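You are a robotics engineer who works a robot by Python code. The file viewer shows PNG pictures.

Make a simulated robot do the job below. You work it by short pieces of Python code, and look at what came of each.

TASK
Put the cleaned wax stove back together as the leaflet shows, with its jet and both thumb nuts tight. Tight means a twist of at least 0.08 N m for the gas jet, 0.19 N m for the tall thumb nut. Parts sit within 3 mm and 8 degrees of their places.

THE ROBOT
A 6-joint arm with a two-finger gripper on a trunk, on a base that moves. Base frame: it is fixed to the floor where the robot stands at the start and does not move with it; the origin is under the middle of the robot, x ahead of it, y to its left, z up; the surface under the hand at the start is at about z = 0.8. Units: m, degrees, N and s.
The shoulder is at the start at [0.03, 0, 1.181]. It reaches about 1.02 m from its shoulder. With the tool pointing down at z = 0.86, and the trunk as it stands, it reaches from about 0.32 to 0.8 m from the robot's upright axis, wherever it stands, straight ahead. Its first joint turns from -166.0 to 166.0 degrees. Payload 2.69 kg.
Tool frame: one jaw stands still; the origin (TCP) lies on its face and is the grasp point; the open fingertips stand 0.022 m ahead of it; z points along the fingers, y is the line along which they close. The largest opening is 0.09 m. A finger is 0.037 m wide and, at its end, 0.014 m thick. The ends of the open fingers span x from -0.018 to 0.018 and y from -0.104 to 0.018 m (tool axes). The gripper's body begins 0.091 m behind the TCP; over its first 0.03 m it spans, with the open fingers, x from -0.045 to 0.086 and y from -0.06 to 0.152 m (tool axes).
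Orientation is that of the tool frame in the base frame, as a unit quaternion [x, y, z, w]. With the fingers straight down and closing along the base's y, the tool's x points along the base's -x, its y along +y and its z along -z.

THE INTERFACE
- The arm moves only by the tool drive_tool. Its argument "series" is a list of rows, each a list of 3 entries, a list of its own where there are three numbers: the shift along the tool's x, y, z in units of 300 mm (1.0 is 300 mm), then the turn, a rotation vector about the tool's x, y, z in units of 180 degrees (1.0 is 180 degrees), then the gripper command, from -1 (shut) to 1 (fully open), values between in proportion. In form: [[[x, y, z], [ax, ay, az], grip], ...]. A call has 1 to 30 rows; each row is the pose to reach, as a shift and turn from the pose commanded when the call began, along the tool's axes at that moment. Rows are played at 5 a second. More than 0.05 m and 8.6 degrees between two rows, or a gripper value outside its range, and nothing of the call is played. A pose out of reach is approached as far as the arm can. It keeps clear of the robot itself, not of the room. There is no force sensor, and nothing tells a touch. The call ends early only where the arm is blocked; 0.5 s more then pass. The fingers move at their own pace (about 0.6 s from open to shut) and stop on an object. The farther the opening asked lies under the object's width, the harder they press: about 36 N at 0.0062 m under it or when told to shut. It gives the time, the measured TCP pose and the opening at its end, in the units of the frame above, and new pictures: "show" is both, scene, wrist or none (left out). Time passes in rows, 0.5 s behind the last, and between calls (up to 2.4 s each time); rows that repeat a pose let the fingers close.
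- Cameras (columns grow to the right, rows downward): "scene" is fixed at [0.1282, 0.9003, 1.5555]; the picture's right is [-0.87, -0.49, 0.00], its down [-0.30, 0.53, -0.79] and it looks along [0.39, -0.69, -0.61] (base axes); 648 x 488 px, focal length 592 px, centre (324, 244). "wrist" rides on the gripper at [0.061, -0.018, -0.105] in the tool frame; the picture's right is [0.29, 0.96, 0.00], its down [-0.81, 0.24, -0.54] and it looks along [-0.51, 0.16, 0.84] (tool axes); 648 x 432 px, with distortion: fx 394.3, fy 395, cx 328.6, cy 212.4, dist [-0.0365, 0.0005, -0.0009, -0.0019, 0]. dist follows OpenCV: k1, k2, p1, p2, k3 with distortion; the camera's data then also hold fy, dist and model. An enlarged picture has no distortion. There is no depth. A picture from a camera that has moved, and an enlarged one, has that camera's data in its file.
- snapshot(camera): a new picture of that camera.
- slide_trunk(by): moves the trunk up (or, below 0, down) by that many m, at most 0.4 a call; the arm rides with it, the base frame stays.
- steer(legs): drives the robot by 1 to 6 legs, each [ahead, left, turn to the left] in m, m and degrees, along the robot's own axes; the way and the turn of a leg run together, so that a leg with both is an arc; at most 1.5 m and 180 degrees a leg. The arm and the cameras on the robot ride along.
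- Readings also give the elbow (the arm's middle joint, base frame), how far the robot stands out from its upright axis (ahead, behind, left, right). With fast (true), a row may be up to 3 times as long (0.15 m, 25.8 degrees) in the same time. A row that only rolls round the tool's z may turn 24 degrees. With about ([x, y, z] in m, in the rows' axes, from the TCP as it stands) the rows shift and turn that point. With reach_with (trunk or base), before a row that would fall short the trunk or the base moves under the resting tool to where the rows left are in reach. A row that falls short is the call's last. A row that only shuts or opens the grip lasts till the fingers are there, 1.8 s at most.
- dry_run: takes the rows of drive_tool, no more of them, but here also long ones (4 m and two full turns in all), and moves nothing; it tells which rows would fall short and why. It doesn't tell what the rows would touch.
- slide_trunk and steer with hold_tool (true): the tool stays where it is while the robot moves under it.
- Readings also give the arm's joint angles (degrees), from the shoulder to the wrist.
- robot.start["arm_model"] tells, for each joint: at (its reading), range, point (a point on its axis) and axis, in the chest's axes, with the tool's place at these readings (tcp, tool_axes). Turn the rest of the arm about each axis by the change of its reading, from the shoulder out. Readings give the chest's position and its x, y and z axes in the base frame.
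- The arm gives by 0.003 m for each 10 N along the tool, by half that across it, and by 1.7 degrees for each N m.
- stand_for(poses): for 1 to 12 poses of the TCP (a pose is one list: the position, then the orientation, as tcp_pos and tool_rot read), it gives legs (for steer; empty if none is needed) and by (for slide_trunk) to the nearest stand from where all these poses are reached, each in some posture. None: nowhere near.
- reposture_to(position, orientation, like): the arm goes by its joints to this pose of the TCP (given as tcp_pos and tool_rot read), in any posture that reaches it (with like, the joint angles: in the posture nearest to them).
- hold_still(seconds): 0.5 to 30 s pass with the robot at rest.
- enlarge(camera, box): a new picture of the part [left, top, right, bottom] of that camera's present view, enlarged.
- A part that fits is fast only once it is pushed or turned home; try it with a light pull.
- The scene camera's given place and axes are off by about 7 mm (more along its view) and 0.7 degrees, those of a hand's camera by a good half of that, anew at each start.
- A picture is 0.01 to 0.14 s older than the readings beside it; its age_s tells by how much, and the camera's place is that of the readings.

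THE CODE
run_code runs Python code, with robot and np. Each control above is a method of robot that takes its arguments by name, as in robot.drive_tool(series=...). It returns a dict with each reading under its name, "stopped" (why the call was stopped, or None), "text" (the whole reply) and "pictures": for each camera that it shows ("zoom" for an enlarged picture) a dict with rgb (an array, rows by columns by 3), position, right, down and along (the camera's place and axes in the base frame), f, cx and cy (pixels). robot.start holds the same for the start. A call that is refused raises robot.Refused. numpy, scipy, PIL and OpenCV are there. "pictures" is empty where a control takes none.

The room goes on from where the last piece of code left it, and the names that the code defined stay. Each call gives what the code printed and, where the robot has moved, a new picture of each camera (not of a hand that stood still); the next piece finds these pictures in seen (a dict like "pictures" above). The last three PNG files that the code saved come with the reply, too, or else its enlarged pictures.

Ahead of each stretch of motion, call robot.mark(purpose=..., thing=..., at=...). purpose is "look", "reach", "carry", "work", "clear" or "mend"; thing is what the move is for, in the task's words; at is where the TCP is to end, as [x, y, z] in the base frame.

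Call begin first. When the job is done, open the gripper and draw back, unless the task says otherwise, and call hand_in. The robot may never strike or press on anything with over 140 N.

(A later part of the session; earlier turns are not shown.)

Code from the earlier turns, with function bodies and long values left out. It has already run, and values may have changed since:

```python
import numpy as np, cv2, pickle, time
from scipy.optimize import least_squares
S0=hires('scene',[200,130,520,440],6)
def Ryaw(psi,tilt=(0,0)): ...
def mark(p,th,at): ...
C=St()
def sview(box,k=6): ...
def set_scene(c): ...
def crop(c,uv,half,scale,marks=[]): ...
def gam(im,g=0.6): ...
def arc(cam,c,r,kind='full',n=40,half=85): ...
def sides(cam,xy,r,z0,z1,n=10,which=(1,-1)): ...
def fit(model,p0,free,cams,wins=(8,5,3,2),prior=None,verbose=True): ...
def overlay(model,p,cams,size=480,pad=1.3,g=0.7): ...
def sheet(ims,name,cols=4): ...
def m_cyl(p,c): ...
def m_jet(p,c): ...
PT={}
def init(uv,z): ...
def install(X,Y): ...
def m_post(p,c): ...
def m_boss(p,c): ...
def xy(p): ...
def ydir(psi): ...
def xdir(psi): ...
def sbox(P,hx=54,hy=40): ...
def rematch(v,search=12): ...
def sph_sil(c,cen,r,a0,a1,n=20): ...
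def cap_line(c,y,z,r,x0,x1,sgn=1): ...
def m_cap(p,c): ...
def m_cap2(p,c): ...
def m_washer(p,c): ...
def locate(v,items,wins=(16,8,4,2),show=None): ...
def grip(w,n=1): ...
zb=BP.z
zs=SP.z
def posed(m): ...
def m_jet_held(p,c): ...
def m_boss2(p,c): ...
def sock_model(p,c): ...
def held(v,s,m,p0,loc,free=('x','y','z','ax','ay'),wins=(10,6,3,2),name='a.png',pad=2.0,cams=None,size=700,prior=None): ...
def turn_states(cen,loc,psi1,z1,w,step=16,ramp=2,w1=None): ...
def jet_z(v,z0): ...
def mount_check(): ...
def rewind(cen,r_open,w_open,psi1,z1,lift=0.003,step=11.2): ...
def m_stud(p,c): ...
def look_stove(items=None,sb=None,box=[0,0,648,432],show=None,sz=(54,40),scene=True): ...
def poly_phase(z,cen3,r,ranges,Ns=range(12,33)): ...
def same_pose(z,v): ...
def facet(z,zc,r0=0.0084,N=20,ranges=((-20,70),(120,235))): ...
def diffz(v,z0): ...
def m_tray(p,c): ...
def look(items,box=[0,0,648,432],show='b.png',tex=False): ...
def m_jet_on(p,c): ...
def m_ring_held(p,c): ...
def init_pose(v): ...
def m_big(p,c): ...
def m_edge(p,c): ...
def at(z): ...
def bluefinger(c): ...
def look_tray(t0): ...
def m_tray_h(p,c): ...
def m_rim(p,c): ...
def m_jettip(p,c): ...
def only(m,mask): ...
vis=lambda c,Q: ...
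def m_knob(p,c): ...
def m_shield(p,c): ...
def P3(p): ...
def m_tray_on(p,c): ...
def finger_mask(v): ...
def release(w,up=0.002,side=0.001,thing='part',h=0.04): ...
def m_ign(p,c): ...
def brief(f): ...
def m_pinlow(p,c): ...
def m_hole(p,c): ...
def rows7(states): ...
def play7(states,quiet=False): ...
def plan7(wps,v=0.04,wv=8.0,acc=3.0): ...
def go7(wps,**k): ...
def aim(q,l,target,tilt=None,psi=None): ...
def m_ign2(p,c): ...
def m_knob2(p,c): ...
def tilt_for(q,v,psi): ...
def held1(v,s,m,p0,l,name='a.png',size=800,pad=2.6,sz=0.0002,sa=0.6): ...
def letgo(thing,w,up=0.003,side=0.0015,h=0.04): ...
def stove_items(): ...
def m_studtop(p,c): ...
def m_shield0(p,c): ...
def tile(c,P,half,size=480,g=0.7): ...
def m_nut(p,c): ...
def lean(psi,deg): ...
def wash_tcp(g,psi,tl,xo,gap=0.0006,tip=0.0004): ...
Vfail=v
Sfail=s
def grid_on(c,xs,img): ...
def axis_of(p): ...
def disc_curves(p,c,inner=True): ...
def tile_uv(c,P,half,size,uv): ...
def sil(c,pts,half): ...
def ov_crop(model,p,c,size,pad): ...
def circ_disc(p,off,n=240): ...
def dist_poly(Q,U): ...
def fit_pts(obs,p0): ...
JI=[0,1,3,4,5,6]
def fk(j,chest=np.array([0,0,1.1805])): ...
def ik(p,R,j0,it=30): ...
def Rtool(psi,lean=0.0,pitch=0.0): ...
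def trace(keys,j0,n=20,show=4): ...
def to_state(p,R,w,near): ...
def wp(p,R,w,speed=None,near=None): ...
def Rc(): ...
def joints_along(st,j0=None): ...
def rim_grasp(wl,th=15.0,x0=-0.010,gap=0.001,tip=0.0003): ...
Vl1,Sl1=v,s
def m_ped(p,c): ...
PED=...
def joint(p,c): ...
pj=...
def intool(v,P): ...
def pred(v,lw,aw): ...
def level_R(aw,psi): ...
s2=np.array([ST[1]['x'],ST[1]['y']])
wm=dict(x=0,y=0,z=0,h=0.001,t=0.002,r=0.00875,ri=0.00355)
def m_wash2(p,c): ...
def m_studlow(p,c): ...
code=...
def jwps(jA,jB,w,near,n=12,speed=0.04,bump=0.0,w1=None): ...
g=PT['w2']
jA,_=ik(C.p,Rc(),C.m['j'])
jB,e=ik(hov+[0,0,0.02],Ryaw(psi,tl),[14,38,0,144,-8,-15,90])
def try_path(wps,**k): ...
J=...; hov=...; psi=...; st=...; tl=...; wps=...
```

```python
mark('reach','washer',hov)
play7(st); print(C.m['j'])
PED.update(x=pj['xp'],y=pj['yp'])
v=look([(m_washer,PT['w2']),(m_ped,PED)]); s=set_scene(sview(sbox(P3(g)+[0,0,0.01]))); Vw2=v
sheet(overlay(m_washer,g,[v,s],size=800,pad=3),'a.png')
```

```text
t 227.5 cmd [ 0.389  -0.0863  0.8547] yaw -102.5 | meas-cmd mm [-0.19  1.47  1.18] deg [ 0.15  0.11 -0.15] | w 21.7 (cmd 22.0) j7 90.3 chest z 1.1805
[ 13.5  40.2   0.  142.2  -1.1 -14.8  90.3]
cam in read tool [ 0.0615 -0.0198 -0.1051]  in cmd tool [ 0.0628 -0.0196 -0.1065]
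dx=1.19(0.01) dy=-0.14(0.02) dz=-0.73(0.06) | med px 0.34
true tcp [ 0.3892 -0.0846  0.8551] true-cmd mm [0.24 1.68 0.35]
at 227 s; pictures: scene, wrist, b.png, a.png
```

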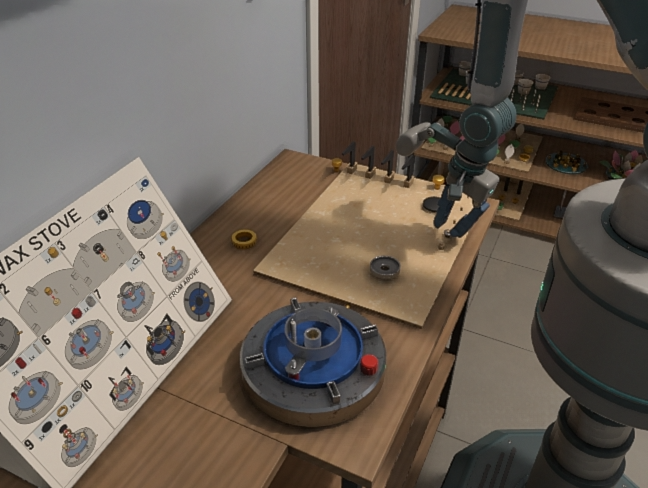

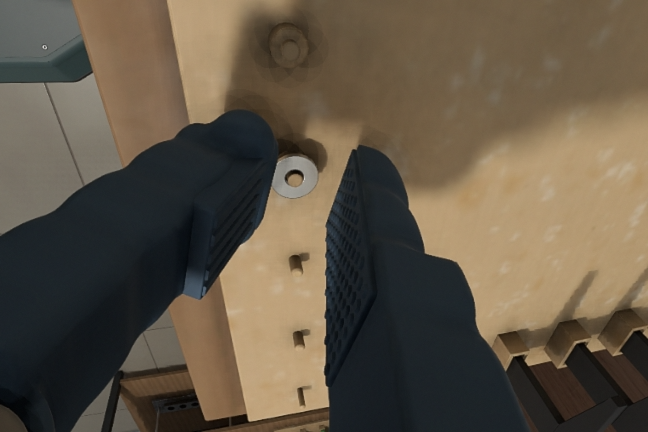

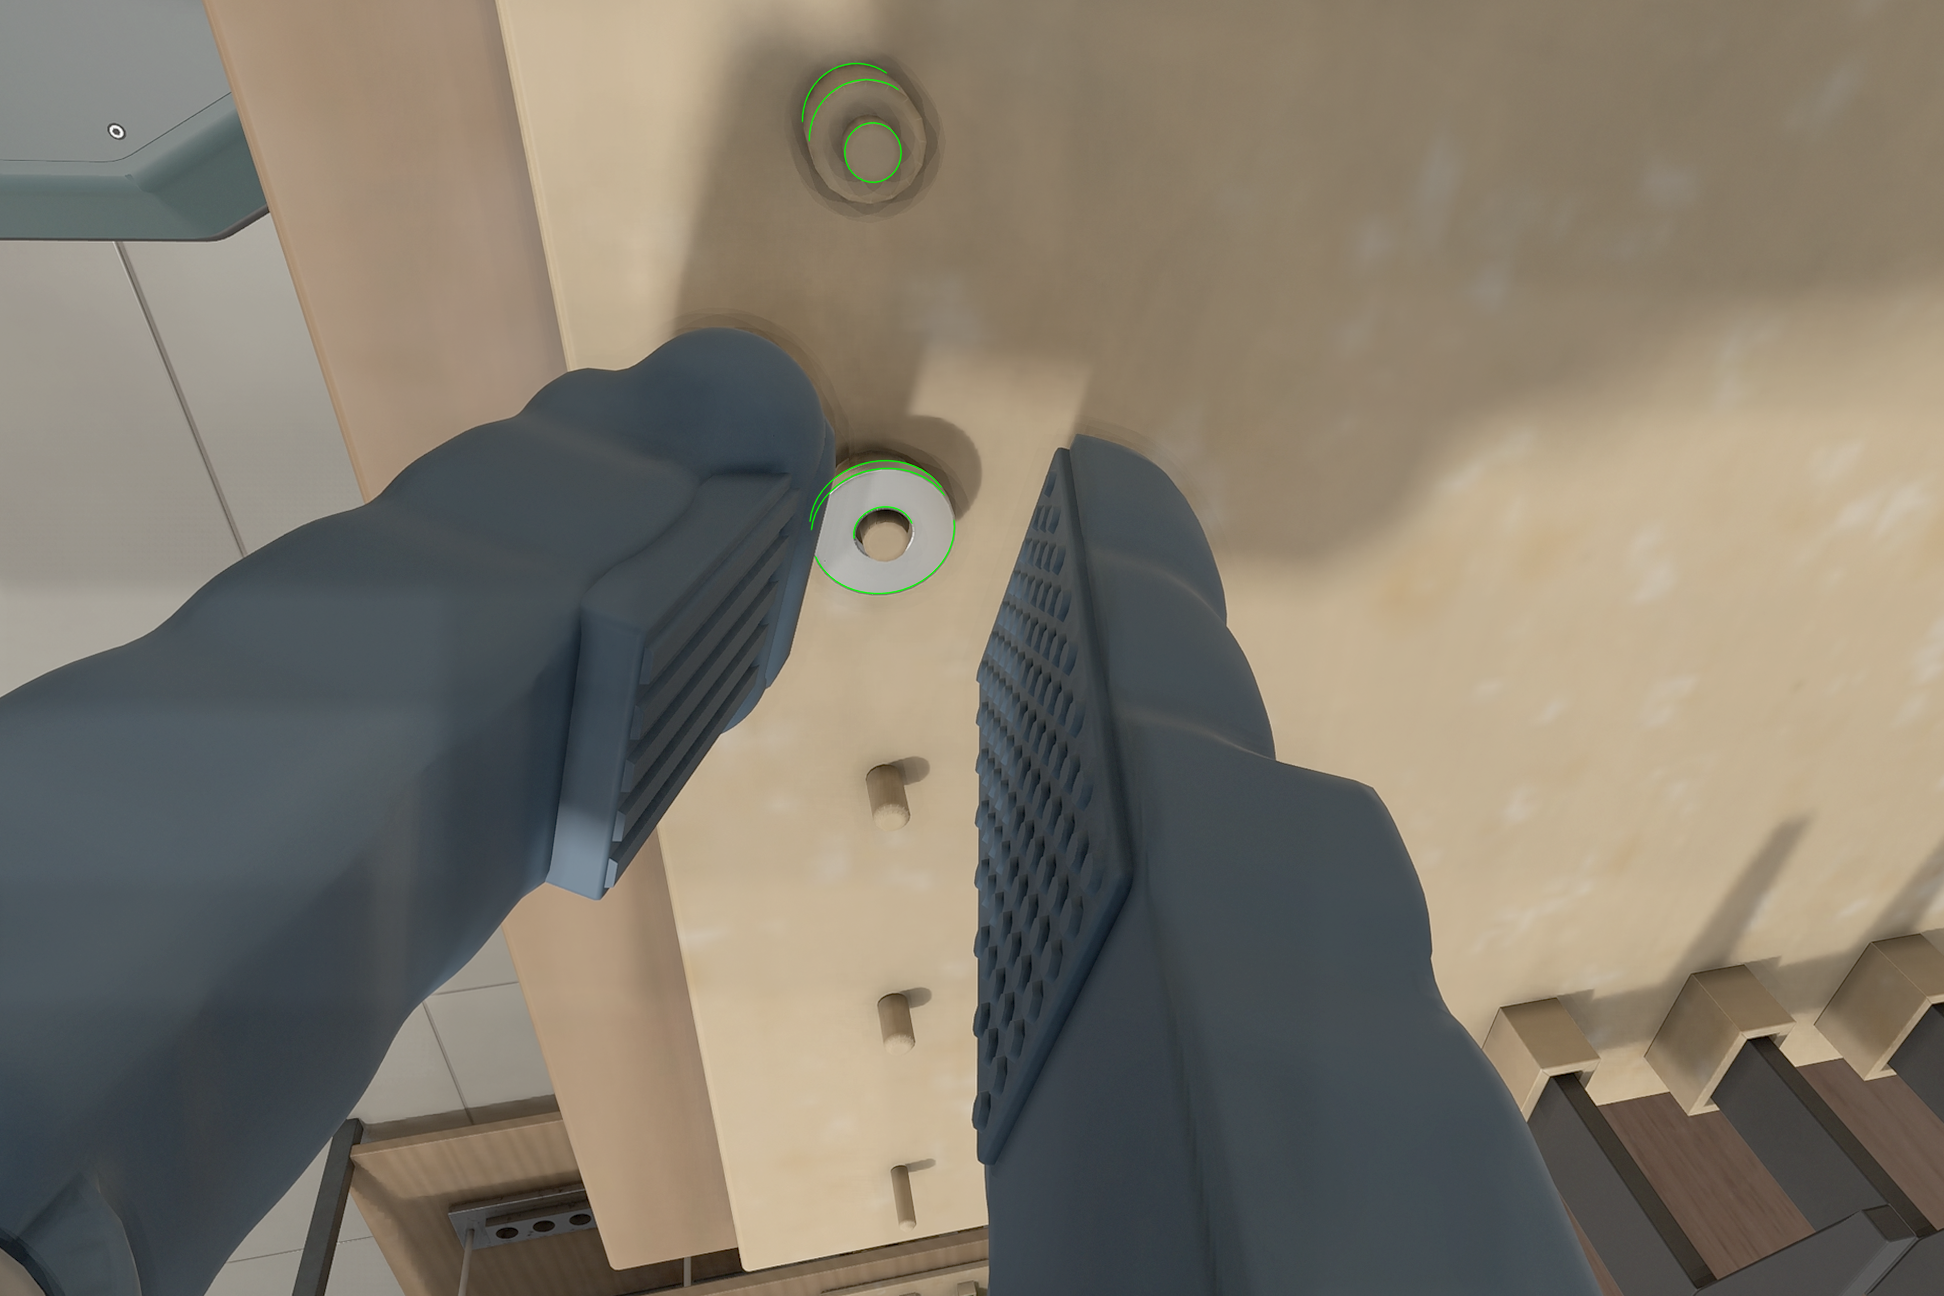

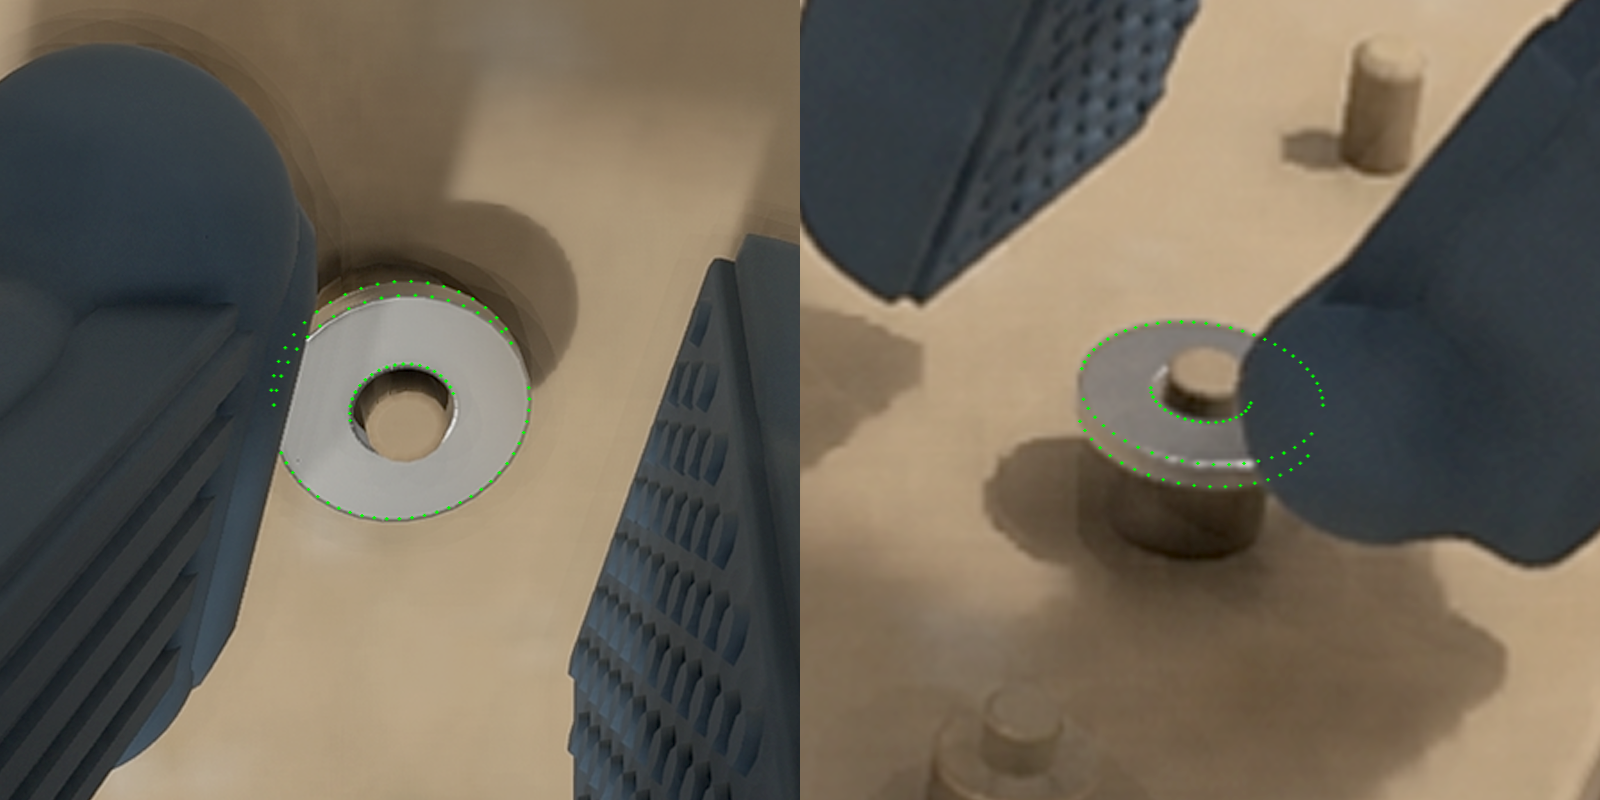

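```python
err=C.err.copy(); err[2]=0.0009
tg=wash_tcp(g,psi,tl,-0.004,gap=0.0019,tip=0.0018)-err
mark('reach','washer',tg)
go7([(tg+[0,0,0.005],psi,C.w,0.009),(tg,psi,C.w,0.003)],acc=2)
v=look([(m_washer,PT['w2']),(m_ped,PED)],show=None); s=set_scene(sview(sbox(P3(g)+[0,0,0.01])))
print('tip z above board',((v.T[0]+v.T[1]@[0,0,0.022])[2]-zb)*1000,'washer top centre in tool',(intool(v,P3(g)+[0,0,g['h']])*1000).round(2))
def lm_crop(v,s):
    P=v.T[0]+v.T[1]@[0.017,0.001,0.02]; d=crop(s,s.proj(P),20,12); return d
LMc=[lm_crop(*p) for p in [(Vfail,Sfail),(Vl1,Sl1),(v,s)]]; dW=crop(v,np.array([1068.,445.]),40,6)
sheet([gam(d.img,0.5) for d in LMc+[dW]],'c.png')
sheet(overlay(m_washer,g,[v,s],size=900,pad=3.3),'a.png')
```

```text
t 228.9 cmd [ 0.3885 -0.0875  0.8352] yaw -102.5 | meas-cmd mm [0.96 0.56 0.66] deg [ 0.08  0.03 -0.32] | w 21.7 (cmd 22.0) j7 90.1 chest z 1.1805
cam in read tool [ 0.0607 -0.0201 -0.107 ]  in cmd tool [ 0.0616 -0.0187 -0.1075]
dx=0.33(0.01) dy=0.51(0.02) dz=-0.35(0.04) | med px 0.36
true tcp [ 0.3887 -0.0864  0.8363] true-cmd mm [0.2  1.08 1.07]
tip z above board 2.3699124445877295 washer top centre in tool [ -3.46 -10.54  10.4 ]
at 229 s; pictures: scene, wrist, c.png, a.png
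```

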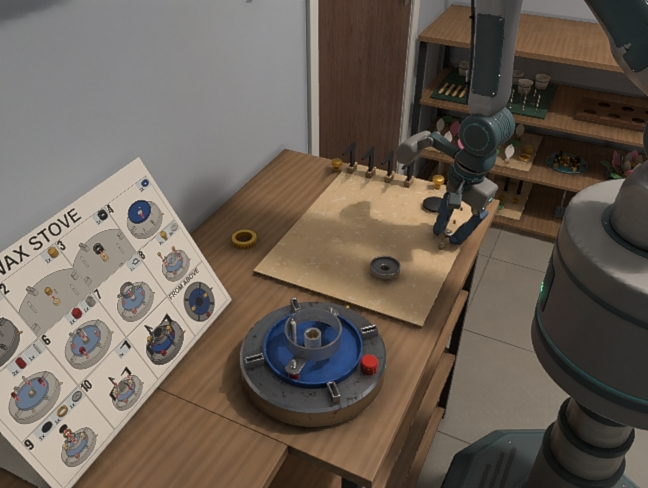

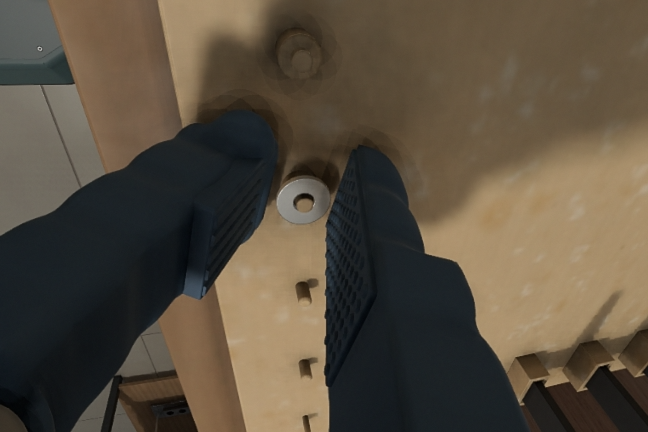

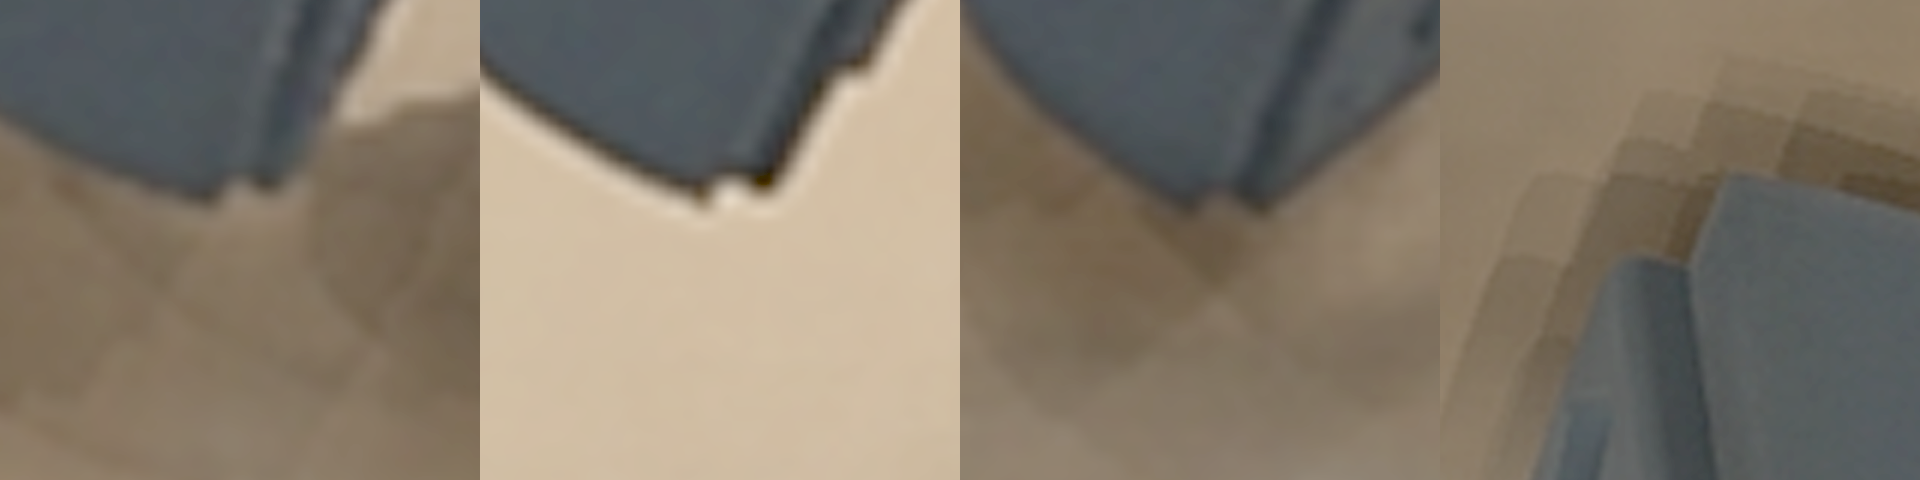

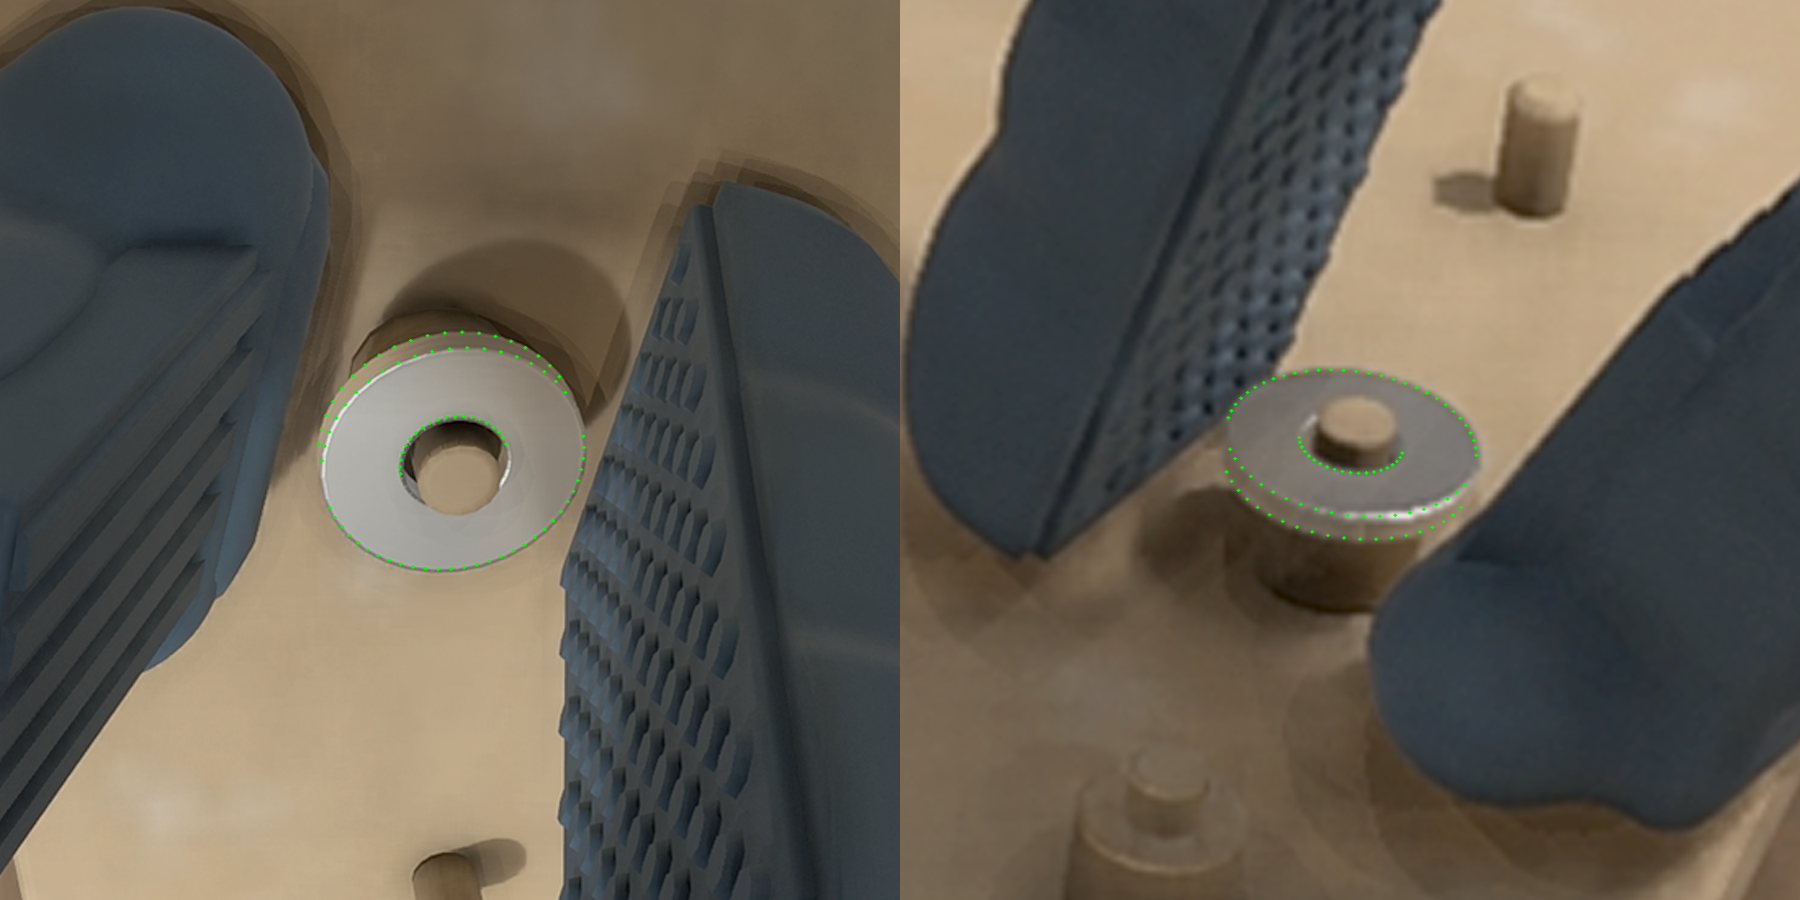

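```python
p0=C.p.copy(); yh=ydir(C.psi)
P=lambda d,h: p0-yh*d/1000-np.array([0,0,h/1000])
play7([np.r_[P(0.3,1.0),C.psi,0.022],np.r_[P(0.5,1.95),C.psi,0.0187],np.r_[P(0.7,1.95),C.psi,0.0187],np.r_[P(1.25,1.95),C.psi,0.0187],np.r_[P(1.25,1.95),C.psi,0.0153],np.r_[P(1.25,1.95),C.psi,0.0153]])
v=look([(m_ped,PED)],show=None); s=set_scene(sview(sbox(P3(g)+[0,0,0.01])))
q,l=held(v,s,m_wash2,wm,intool(v,P3(g)+[0,0,g['h']-0.001]),size=900,pad=3.2,wins=(8,5,3,2))
```

```text
t 230.5 cmd [ 0.3873 -0.0872  0.8333] yaw -102.5 | meas-cmd mm [-0.32  0.69  1.21] deg [ 0.24  0.02 -0.3 ] | w 15.8 (cmd 15.3) j7 90.1 chest z 1.1804
cam in read tool [ 0.0619 -0.0189 -0.1052]  in cmd tool [ 0.0623 -0.0186 -0.1067]
dx=0.50(0.04) dy=0.19(0.05) dz=0.81(0.21) | med px 0.47
true tcp [ 0.3874 -0.0863  0.8355] true-cmd mm [0.09 0.93 2.23]
x=379.42(0.04) y=-85.42(0.09) z=826.15(0.13) ax=6.24(0.32) ay=9.25(0.36) | med px 0.52
in tool [-0.92 -9.8   7.46] tilt [10.4  4. ]
at 230 s; pictures: scene, wrist, a.png
```

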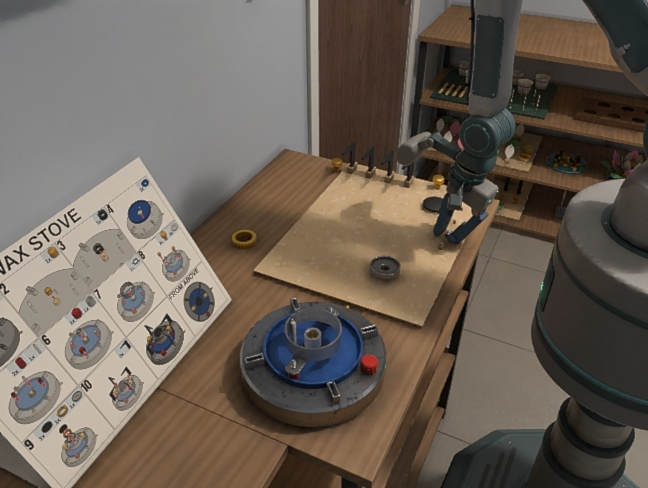

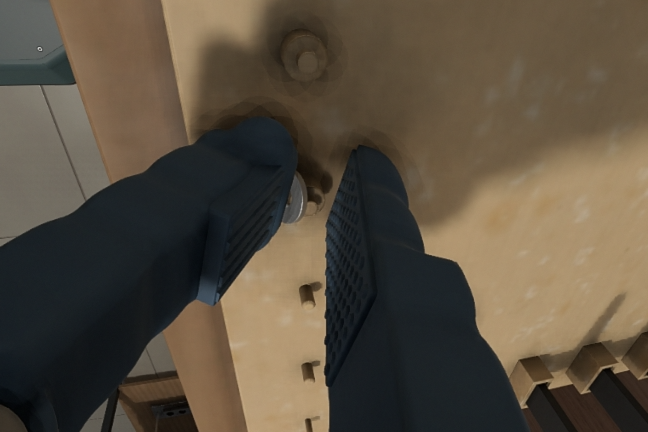

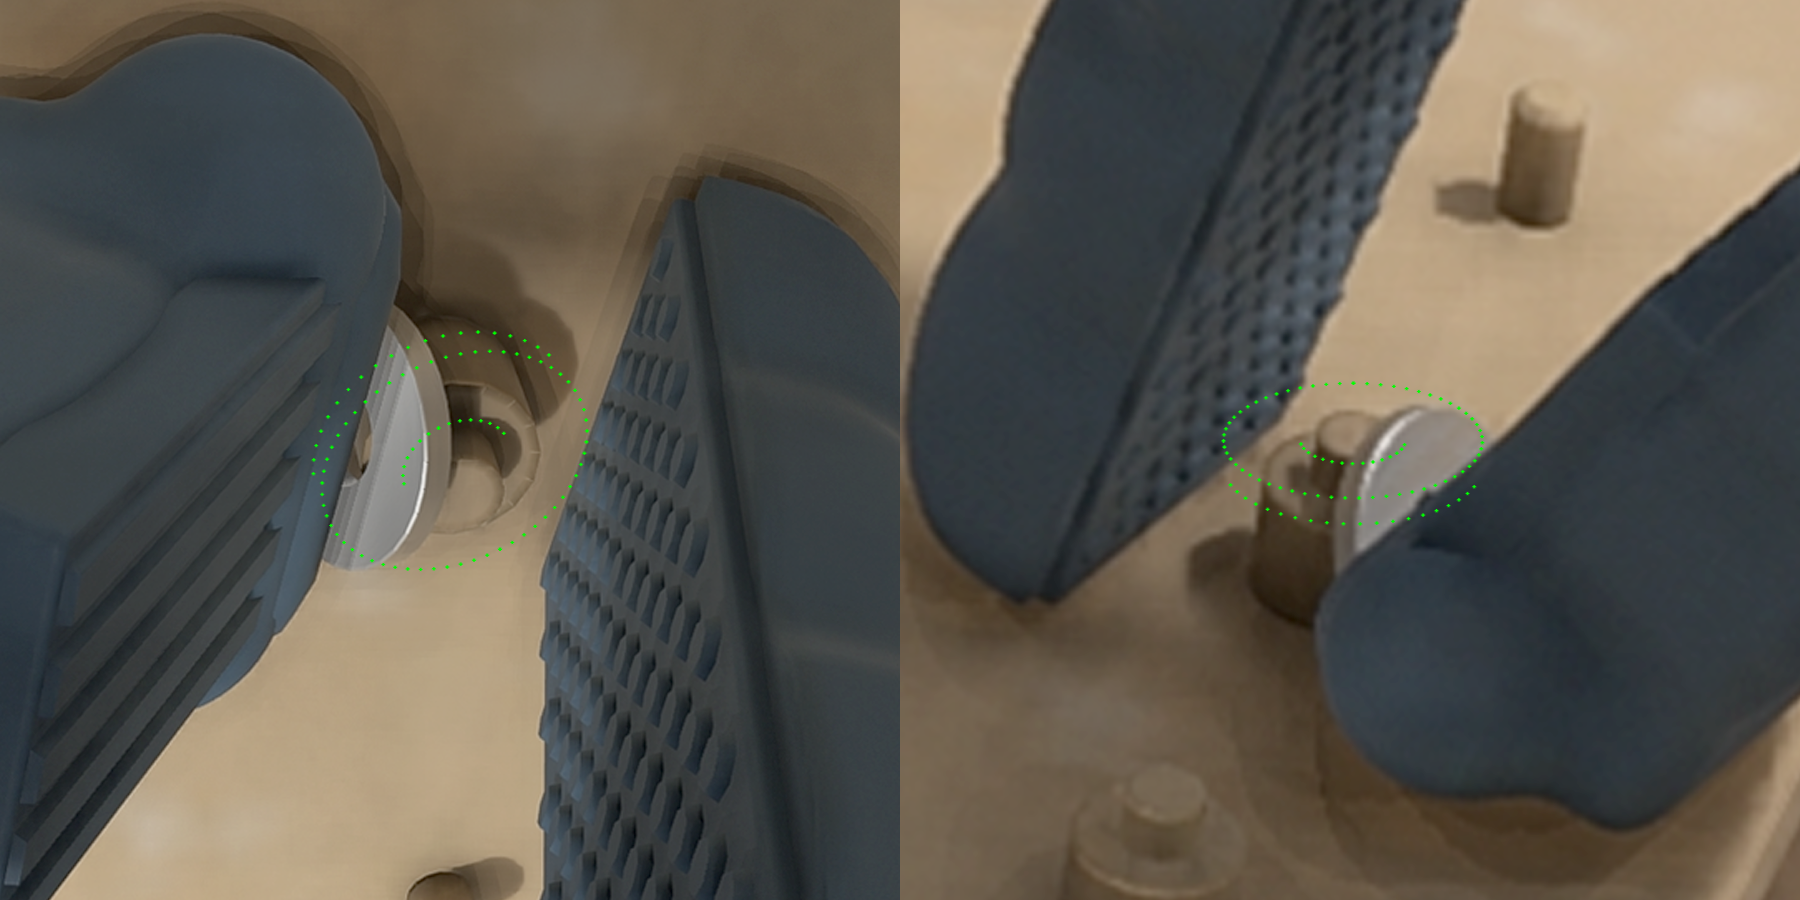

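```python
dv=ov_crop(posed(m_wash2),q,v,900,3.2); ds=ov_crop(posed(m_wash2),q,s,900,3.2)
obs=[(dv,1,[(387,325),(405,355),(420,400),(426,450),(420,505),(400,545),(372,567)]),
     (dv,-1,[(395,305),(420,335),(440,380),(449,440),(445,490),(428,530),(395,562)]),
     (ds,1,[(457,545),(460,500),(475,455),(497,425),(530,409),(560,411),(583,432)]),
     (ds,-1,[(437,560),(438,520),(448,480),(470,440)])]
def fit_pts(obs,p0,t=0.002):
    ks=['x','y','z','ael','aaz']
    def res(x):
        p=dict(zip(ks,x)); return np.concatenate([dist_poly(np.array(Q,float),c.proj(circ_disc(p,sg*t/2))) for c,sg,Q in obs])
    r=least_squares(res,[p0[k] for k in ks],x_scale=[1e-3,1e-3,1e-3,5,5],loss='soft_l1',f_scale=5)
    return dict(zip(ks,r.x)),r.cost
R_=sorted([fit_pts(obs,dict(x=0.374,y=-0.087,z=zb+0.0085,ael=e,aaz=a)) for e in (20,35) for a in (160,180)],key=lambda t:t[1])
for p,c_ in R_[:2]: print({k:round(float(x),4) for k,x in p.items()},round(c_,1))
w2l=dict(R_[0][0],t=0.002,r=0.00875); print('centre height',(w2l['z']-zb)*1000,'lowest',(min(circ_disc(w2l,-0.001)[:,2].min(),circ_disc(w2l,0.001)[:,2].min())-zb)*1000)
print('in tool',(intool(v,P3(w2l))*1000).round(1),(v.T[1].T@axis_of(w2l)).round(2))
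sheet(overlay(disc_curves,w2l,[v,s],size=900,pad=2.4),'a.png')
for ps_,ph in [(93,66),(93,57),(83,57),(83,50),(100,60),(93,50)]:
    R=Rtool(ps_,0,ph); p=np.r_[s2,zs+0.038]-R@[-0.0105,-0.0088,0.0113]
    print(ps_,ph,[ik(p-[0,dy,0],R,[-55,85,0,40,-38,110,-36],80)[0][JI].round(0).tolist() for dy in (0,0.1,0.2)])
```

```text
{'x': 0.3742, 'y': -0.0875, 'z': 0.8198, 'ael': 24.7887, 'aaz': 165.3283} 58.9
{'x': 0.3742, 'y': -0.0875, 'z': 0.8198, 'ael': 24.7888, 'aaz': 165.3283} 58.9
centre height 7.347381844599266 lowest -1.015495278170464
in tool [ -4.1 -15.7  12.7] [ 0.03 -0.8  -0.6 ]
93 66 [[-57.0, 88.0, 34.0, -36.0, 115.0, -33.0], [-53.0, 73.0, 68.0, -36.0, 97.0, -24.0], [-47.0, 66.0, 88.0, -41.0, 85.0, -19.0]]
93 57 [[-56.0, 79.0, 47.0, -31.0, 103.0, -30.0], [-52.0, 67.0, 75.0, -34.0, 87.0, -24.0], [-45.0, 61.0, 93.0, -40.0, 76.0, -20.0]]
83 57 [[-54.0, 84.0, 36.0, -26.0, 111.0, -27.0], [-49.0, 70.0, 68.0, -28.0, 93.0, -22.0], [-43.0, 63.0, 87.0, -33.0, 81.0, -19.0]]
83 50 [[-53.0, 77.0, 48.0, -22.0, 100.0, -24.0], [-48.0, 66.0, 74.0, -26.0, 85.0, -22.0], [-42.0, 59.0, 92.0, -32.0, 74.0, -20.0]]
100 60 [[-58.0, 78.0, 51.0, -36.0, 100.0, -32.0], [-54.0, 67.0, 78.0, -39.0, 86.0, -25.0], [-47.0, 61.0, 96.0, -45.0, 76.0, -19.0]]
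93 50 [[-55.0, 74.0, 56.0, -28.0, 94.0, -28.0], [-50.0, 63.0, 80.0, -32.0, 80.0, -24.0], [-44.0, 57.0, 97.0, -38.0, 69.0, -21.0]]
at 230 s; pictures: a.png
```

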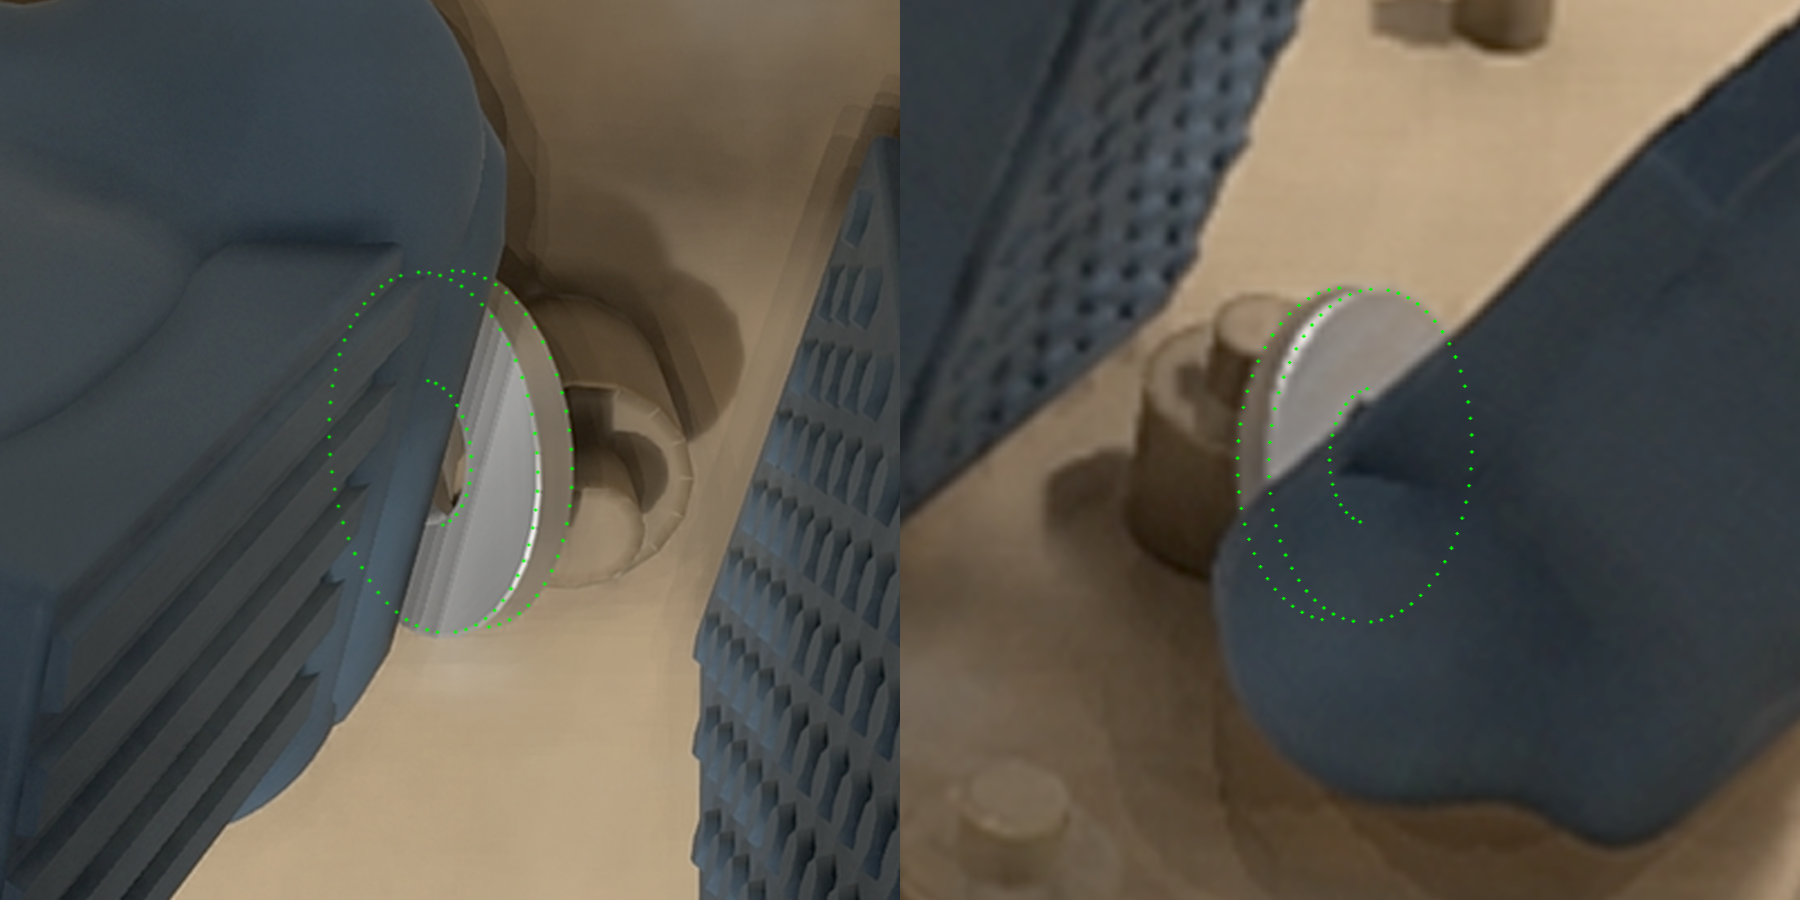

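```python
p0=C.p.copy()
mark('mend','washer',p0+[0,0,0.032])
play7([np.r_[p0+[0,0,h],C.psi,w] for h,w in ((0.0015,0.0153),(0.004,0.021),(0.010,0.021),(0.019,0.021),(0.028,0.021),(0.032,0.021))])
def m_peg(p,c):
    o=(p['x'],p['y']); return sides(c,o,p['r'],zb+0.001,zb+p['H']-0.002,8)+[arc(c,(*o,zb),p['r'],'front',half=60)]
PEGS=[fit(m_peg,dict(x=x_,y=y_,r=0.0028,H=0.012),['x','y','r'],[S0,Vw2],wins=(8,5,3,2)) for x_,y_ in ((0.3825,-0.133),(0.3848,-0.178))]
v=look([(m_ped,PED),(m_peg,PEGS[0]),(m_peg,PEGS[1])],show=None); s=set_scene(sview(sbox(P3(g)+[0,0,0.01]))); Vl2,Sl2=v,s
w2l=fit(disc_curves,dict(w2l,z=zb+0.008,y=w2l['y']+0.0006),['x','y','z','ael','aaz'],[v,s],wins=(8,5,3,2)); print((w2l['z']-zb)*1000)
sheet(overlay(disc_curves,w2l,[v,s],size=900,pad=2.6),'a.png')
```

```text
t 232.0 cmd [ 0.3873 -0.0872  0.8653] yaw -102.5 | meas-cmd mm [-0.62  0.09  1.61] deg [ 0.32  0.1  -0.2 ] | w 21.0 (cmd 21.0) j7 90.7 chest z 1.1805
x=382.66(0.03) y=-138.65(0.07) r=2.74(0.03) | med px 0.22
x=387.22(0.27) y=-188.37(1.60) r=3.20(0.06) | med px 0.54
cam in read tool [ 0.0618 -0.0188 -0.1065]  in cmd tool [ 0.0614 -0.0185 -0.1085]
dx=0.35(0.02) dy=0.30(0.02) dz=0.12(0.06) | med px 0.24
true tcp [ 0.3869 -0.0865  0.8675] true-cmd mm [-0.44  0.66  2.19]
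x=373.76(0.03) y=-86.45(0.07) z=820.59(0.10) ael=27.30(0.36) aaz=164.86(0.33) | med px 0.31
8.150366581522128
at 232 s; pictures: scene, wrist, a.png
```

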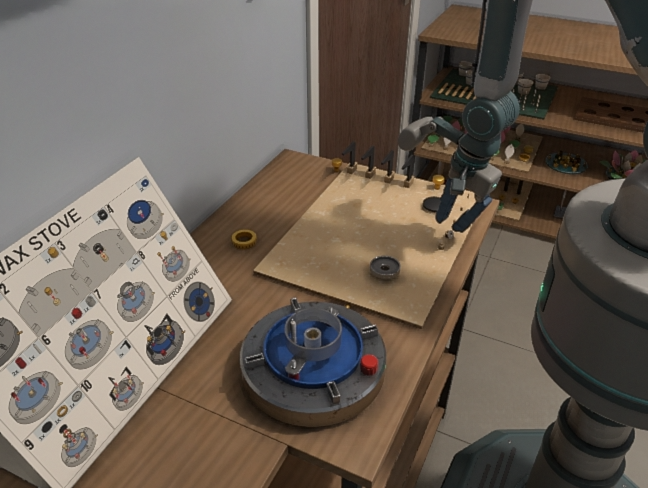

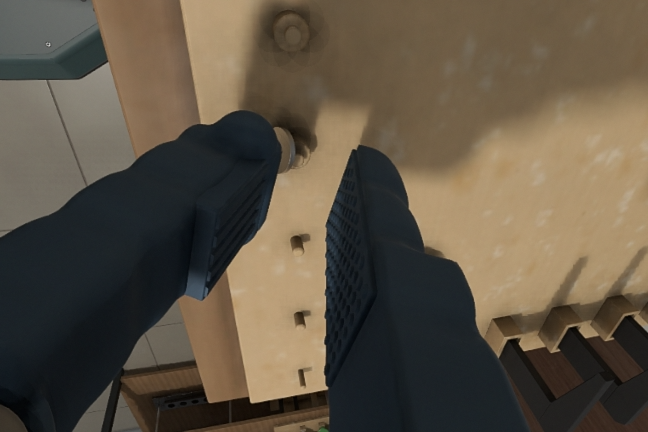

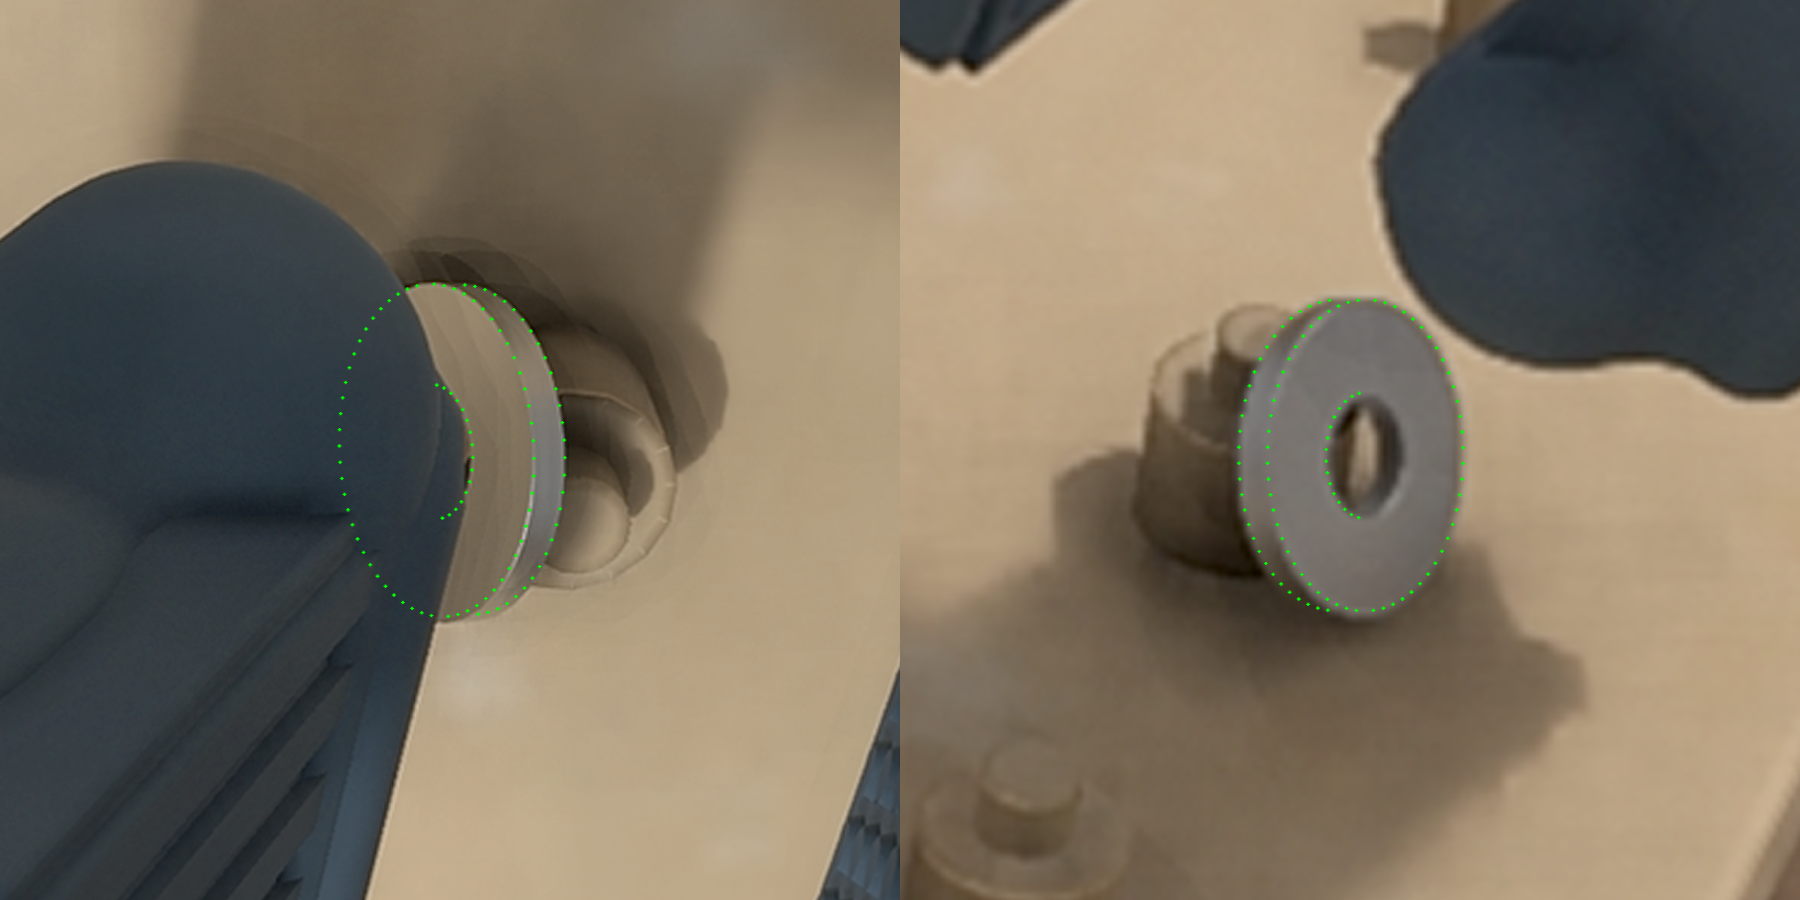

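```python
def rim_grasp(wl,near,th=15.0,x0=-0.010,gap=0.001,tip=0.0003):
    a=axis_of(wl); c=np.array([wl['x'],wl['y'],wl['z']])
    ps=min(np.arange(near-30,near+30,0.1),key=lambda p_:abs(Rtool(p_,th)[:,1]@a)); R=Rtool(ps,th)
    y=-(0.00875+gap); zc=0.022-(c[2]-zb-tip-R[2,1]*y)/(-R[2,2])
    return c-R@np.array([x0,y,zc]),R,ps,zc
tg,Rg,ps,zc=rim_grasp(w2l,-20,gap=0.002,tip=0.0025); print(ps,zc,(Rg.T@axis_of(w2l)).round(3),'peg in tool',(Rg.T@(np.r_[PEGS[0]['x'],PEGS[0]['y'],zb+0.012]-tg)*1000).round(1))
hov=tg+[0,0,0.021]-np.array([-0.0005,0.0005,0.0015])
pm=(C.psi+ps)/2
st,J,ok=try_path([((C.p+hov)/2+[0,0,0.006],pm,C.w,None,lean(pm,14)),wp(hov+[0,0,0.003],Rg,C.w,None,ps),wp(hov,Rg,C.w,0.006,ps)],wv=7); print(J[::2].round(0))
assert ok
mark('mend','washer',hov); play7(st); print(C.m['j'])
v=look([(disc_curves,w2l),(m_ped,PED),(m_peg,PEGS[0])]); s=set_scene(sview(sbox(P3(g)+[0,0,0.01])))
sheet(overlay(disc_curves,w2l,[v,s],size=900,pad=3),'a.png')
```

```text
-23.099999999999618 0.013269856248930421 [ 0.88  -0.    -0.475] peg in tool [-38.7 -52.8  -2. ]
15 every row is in reach
[[ 14.  39. 142.  -3. -13.  90.   0.]
 [ 16.  39. 142. -16. -13.  90.   0.]
 [ 18.  39. 142. -30. -13.  90.   0.]
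 [ 20.  39. 142. -44. -14.  88.   0.]
 [ 21.  39. 141. -59. -14.  90.   0.]
 [ 22.  40. 139. -77. -14.  93.   0.]
 [ 23.  41. 138. -92. -15.  95.   0.]
 [ 23.  42. 138. -94. -15.  94.   0.]]
t 235.9 cmd [ 0.3678 -0.0766  0.8557] yaw -23.1 | meas-cmd mm [-0.49  1.24  1.81] deg [-0.15  0.3  -0.15] | w 21.0 (cmd 21.0) j7 92.2 chest z 1.1805
[ 22.8  40.7   0.  138.7 -91.7 -14.7  92.2]
cam in read tool [ 0.0613 -0.0197 -0.1059]  in cmd tool [ 0.062  -0.0176 -0.1076]
dx=-0.04(0.09) dy=1.15(0.03) dz=0.34(0.14) | med px 0.35
true tcp [ 0.3672 -0.0753  0.8579] true-cmd mm [-0.6   1.33  2.25]
at 236 s; pictures: scene, wrist, b.png, a.png
```

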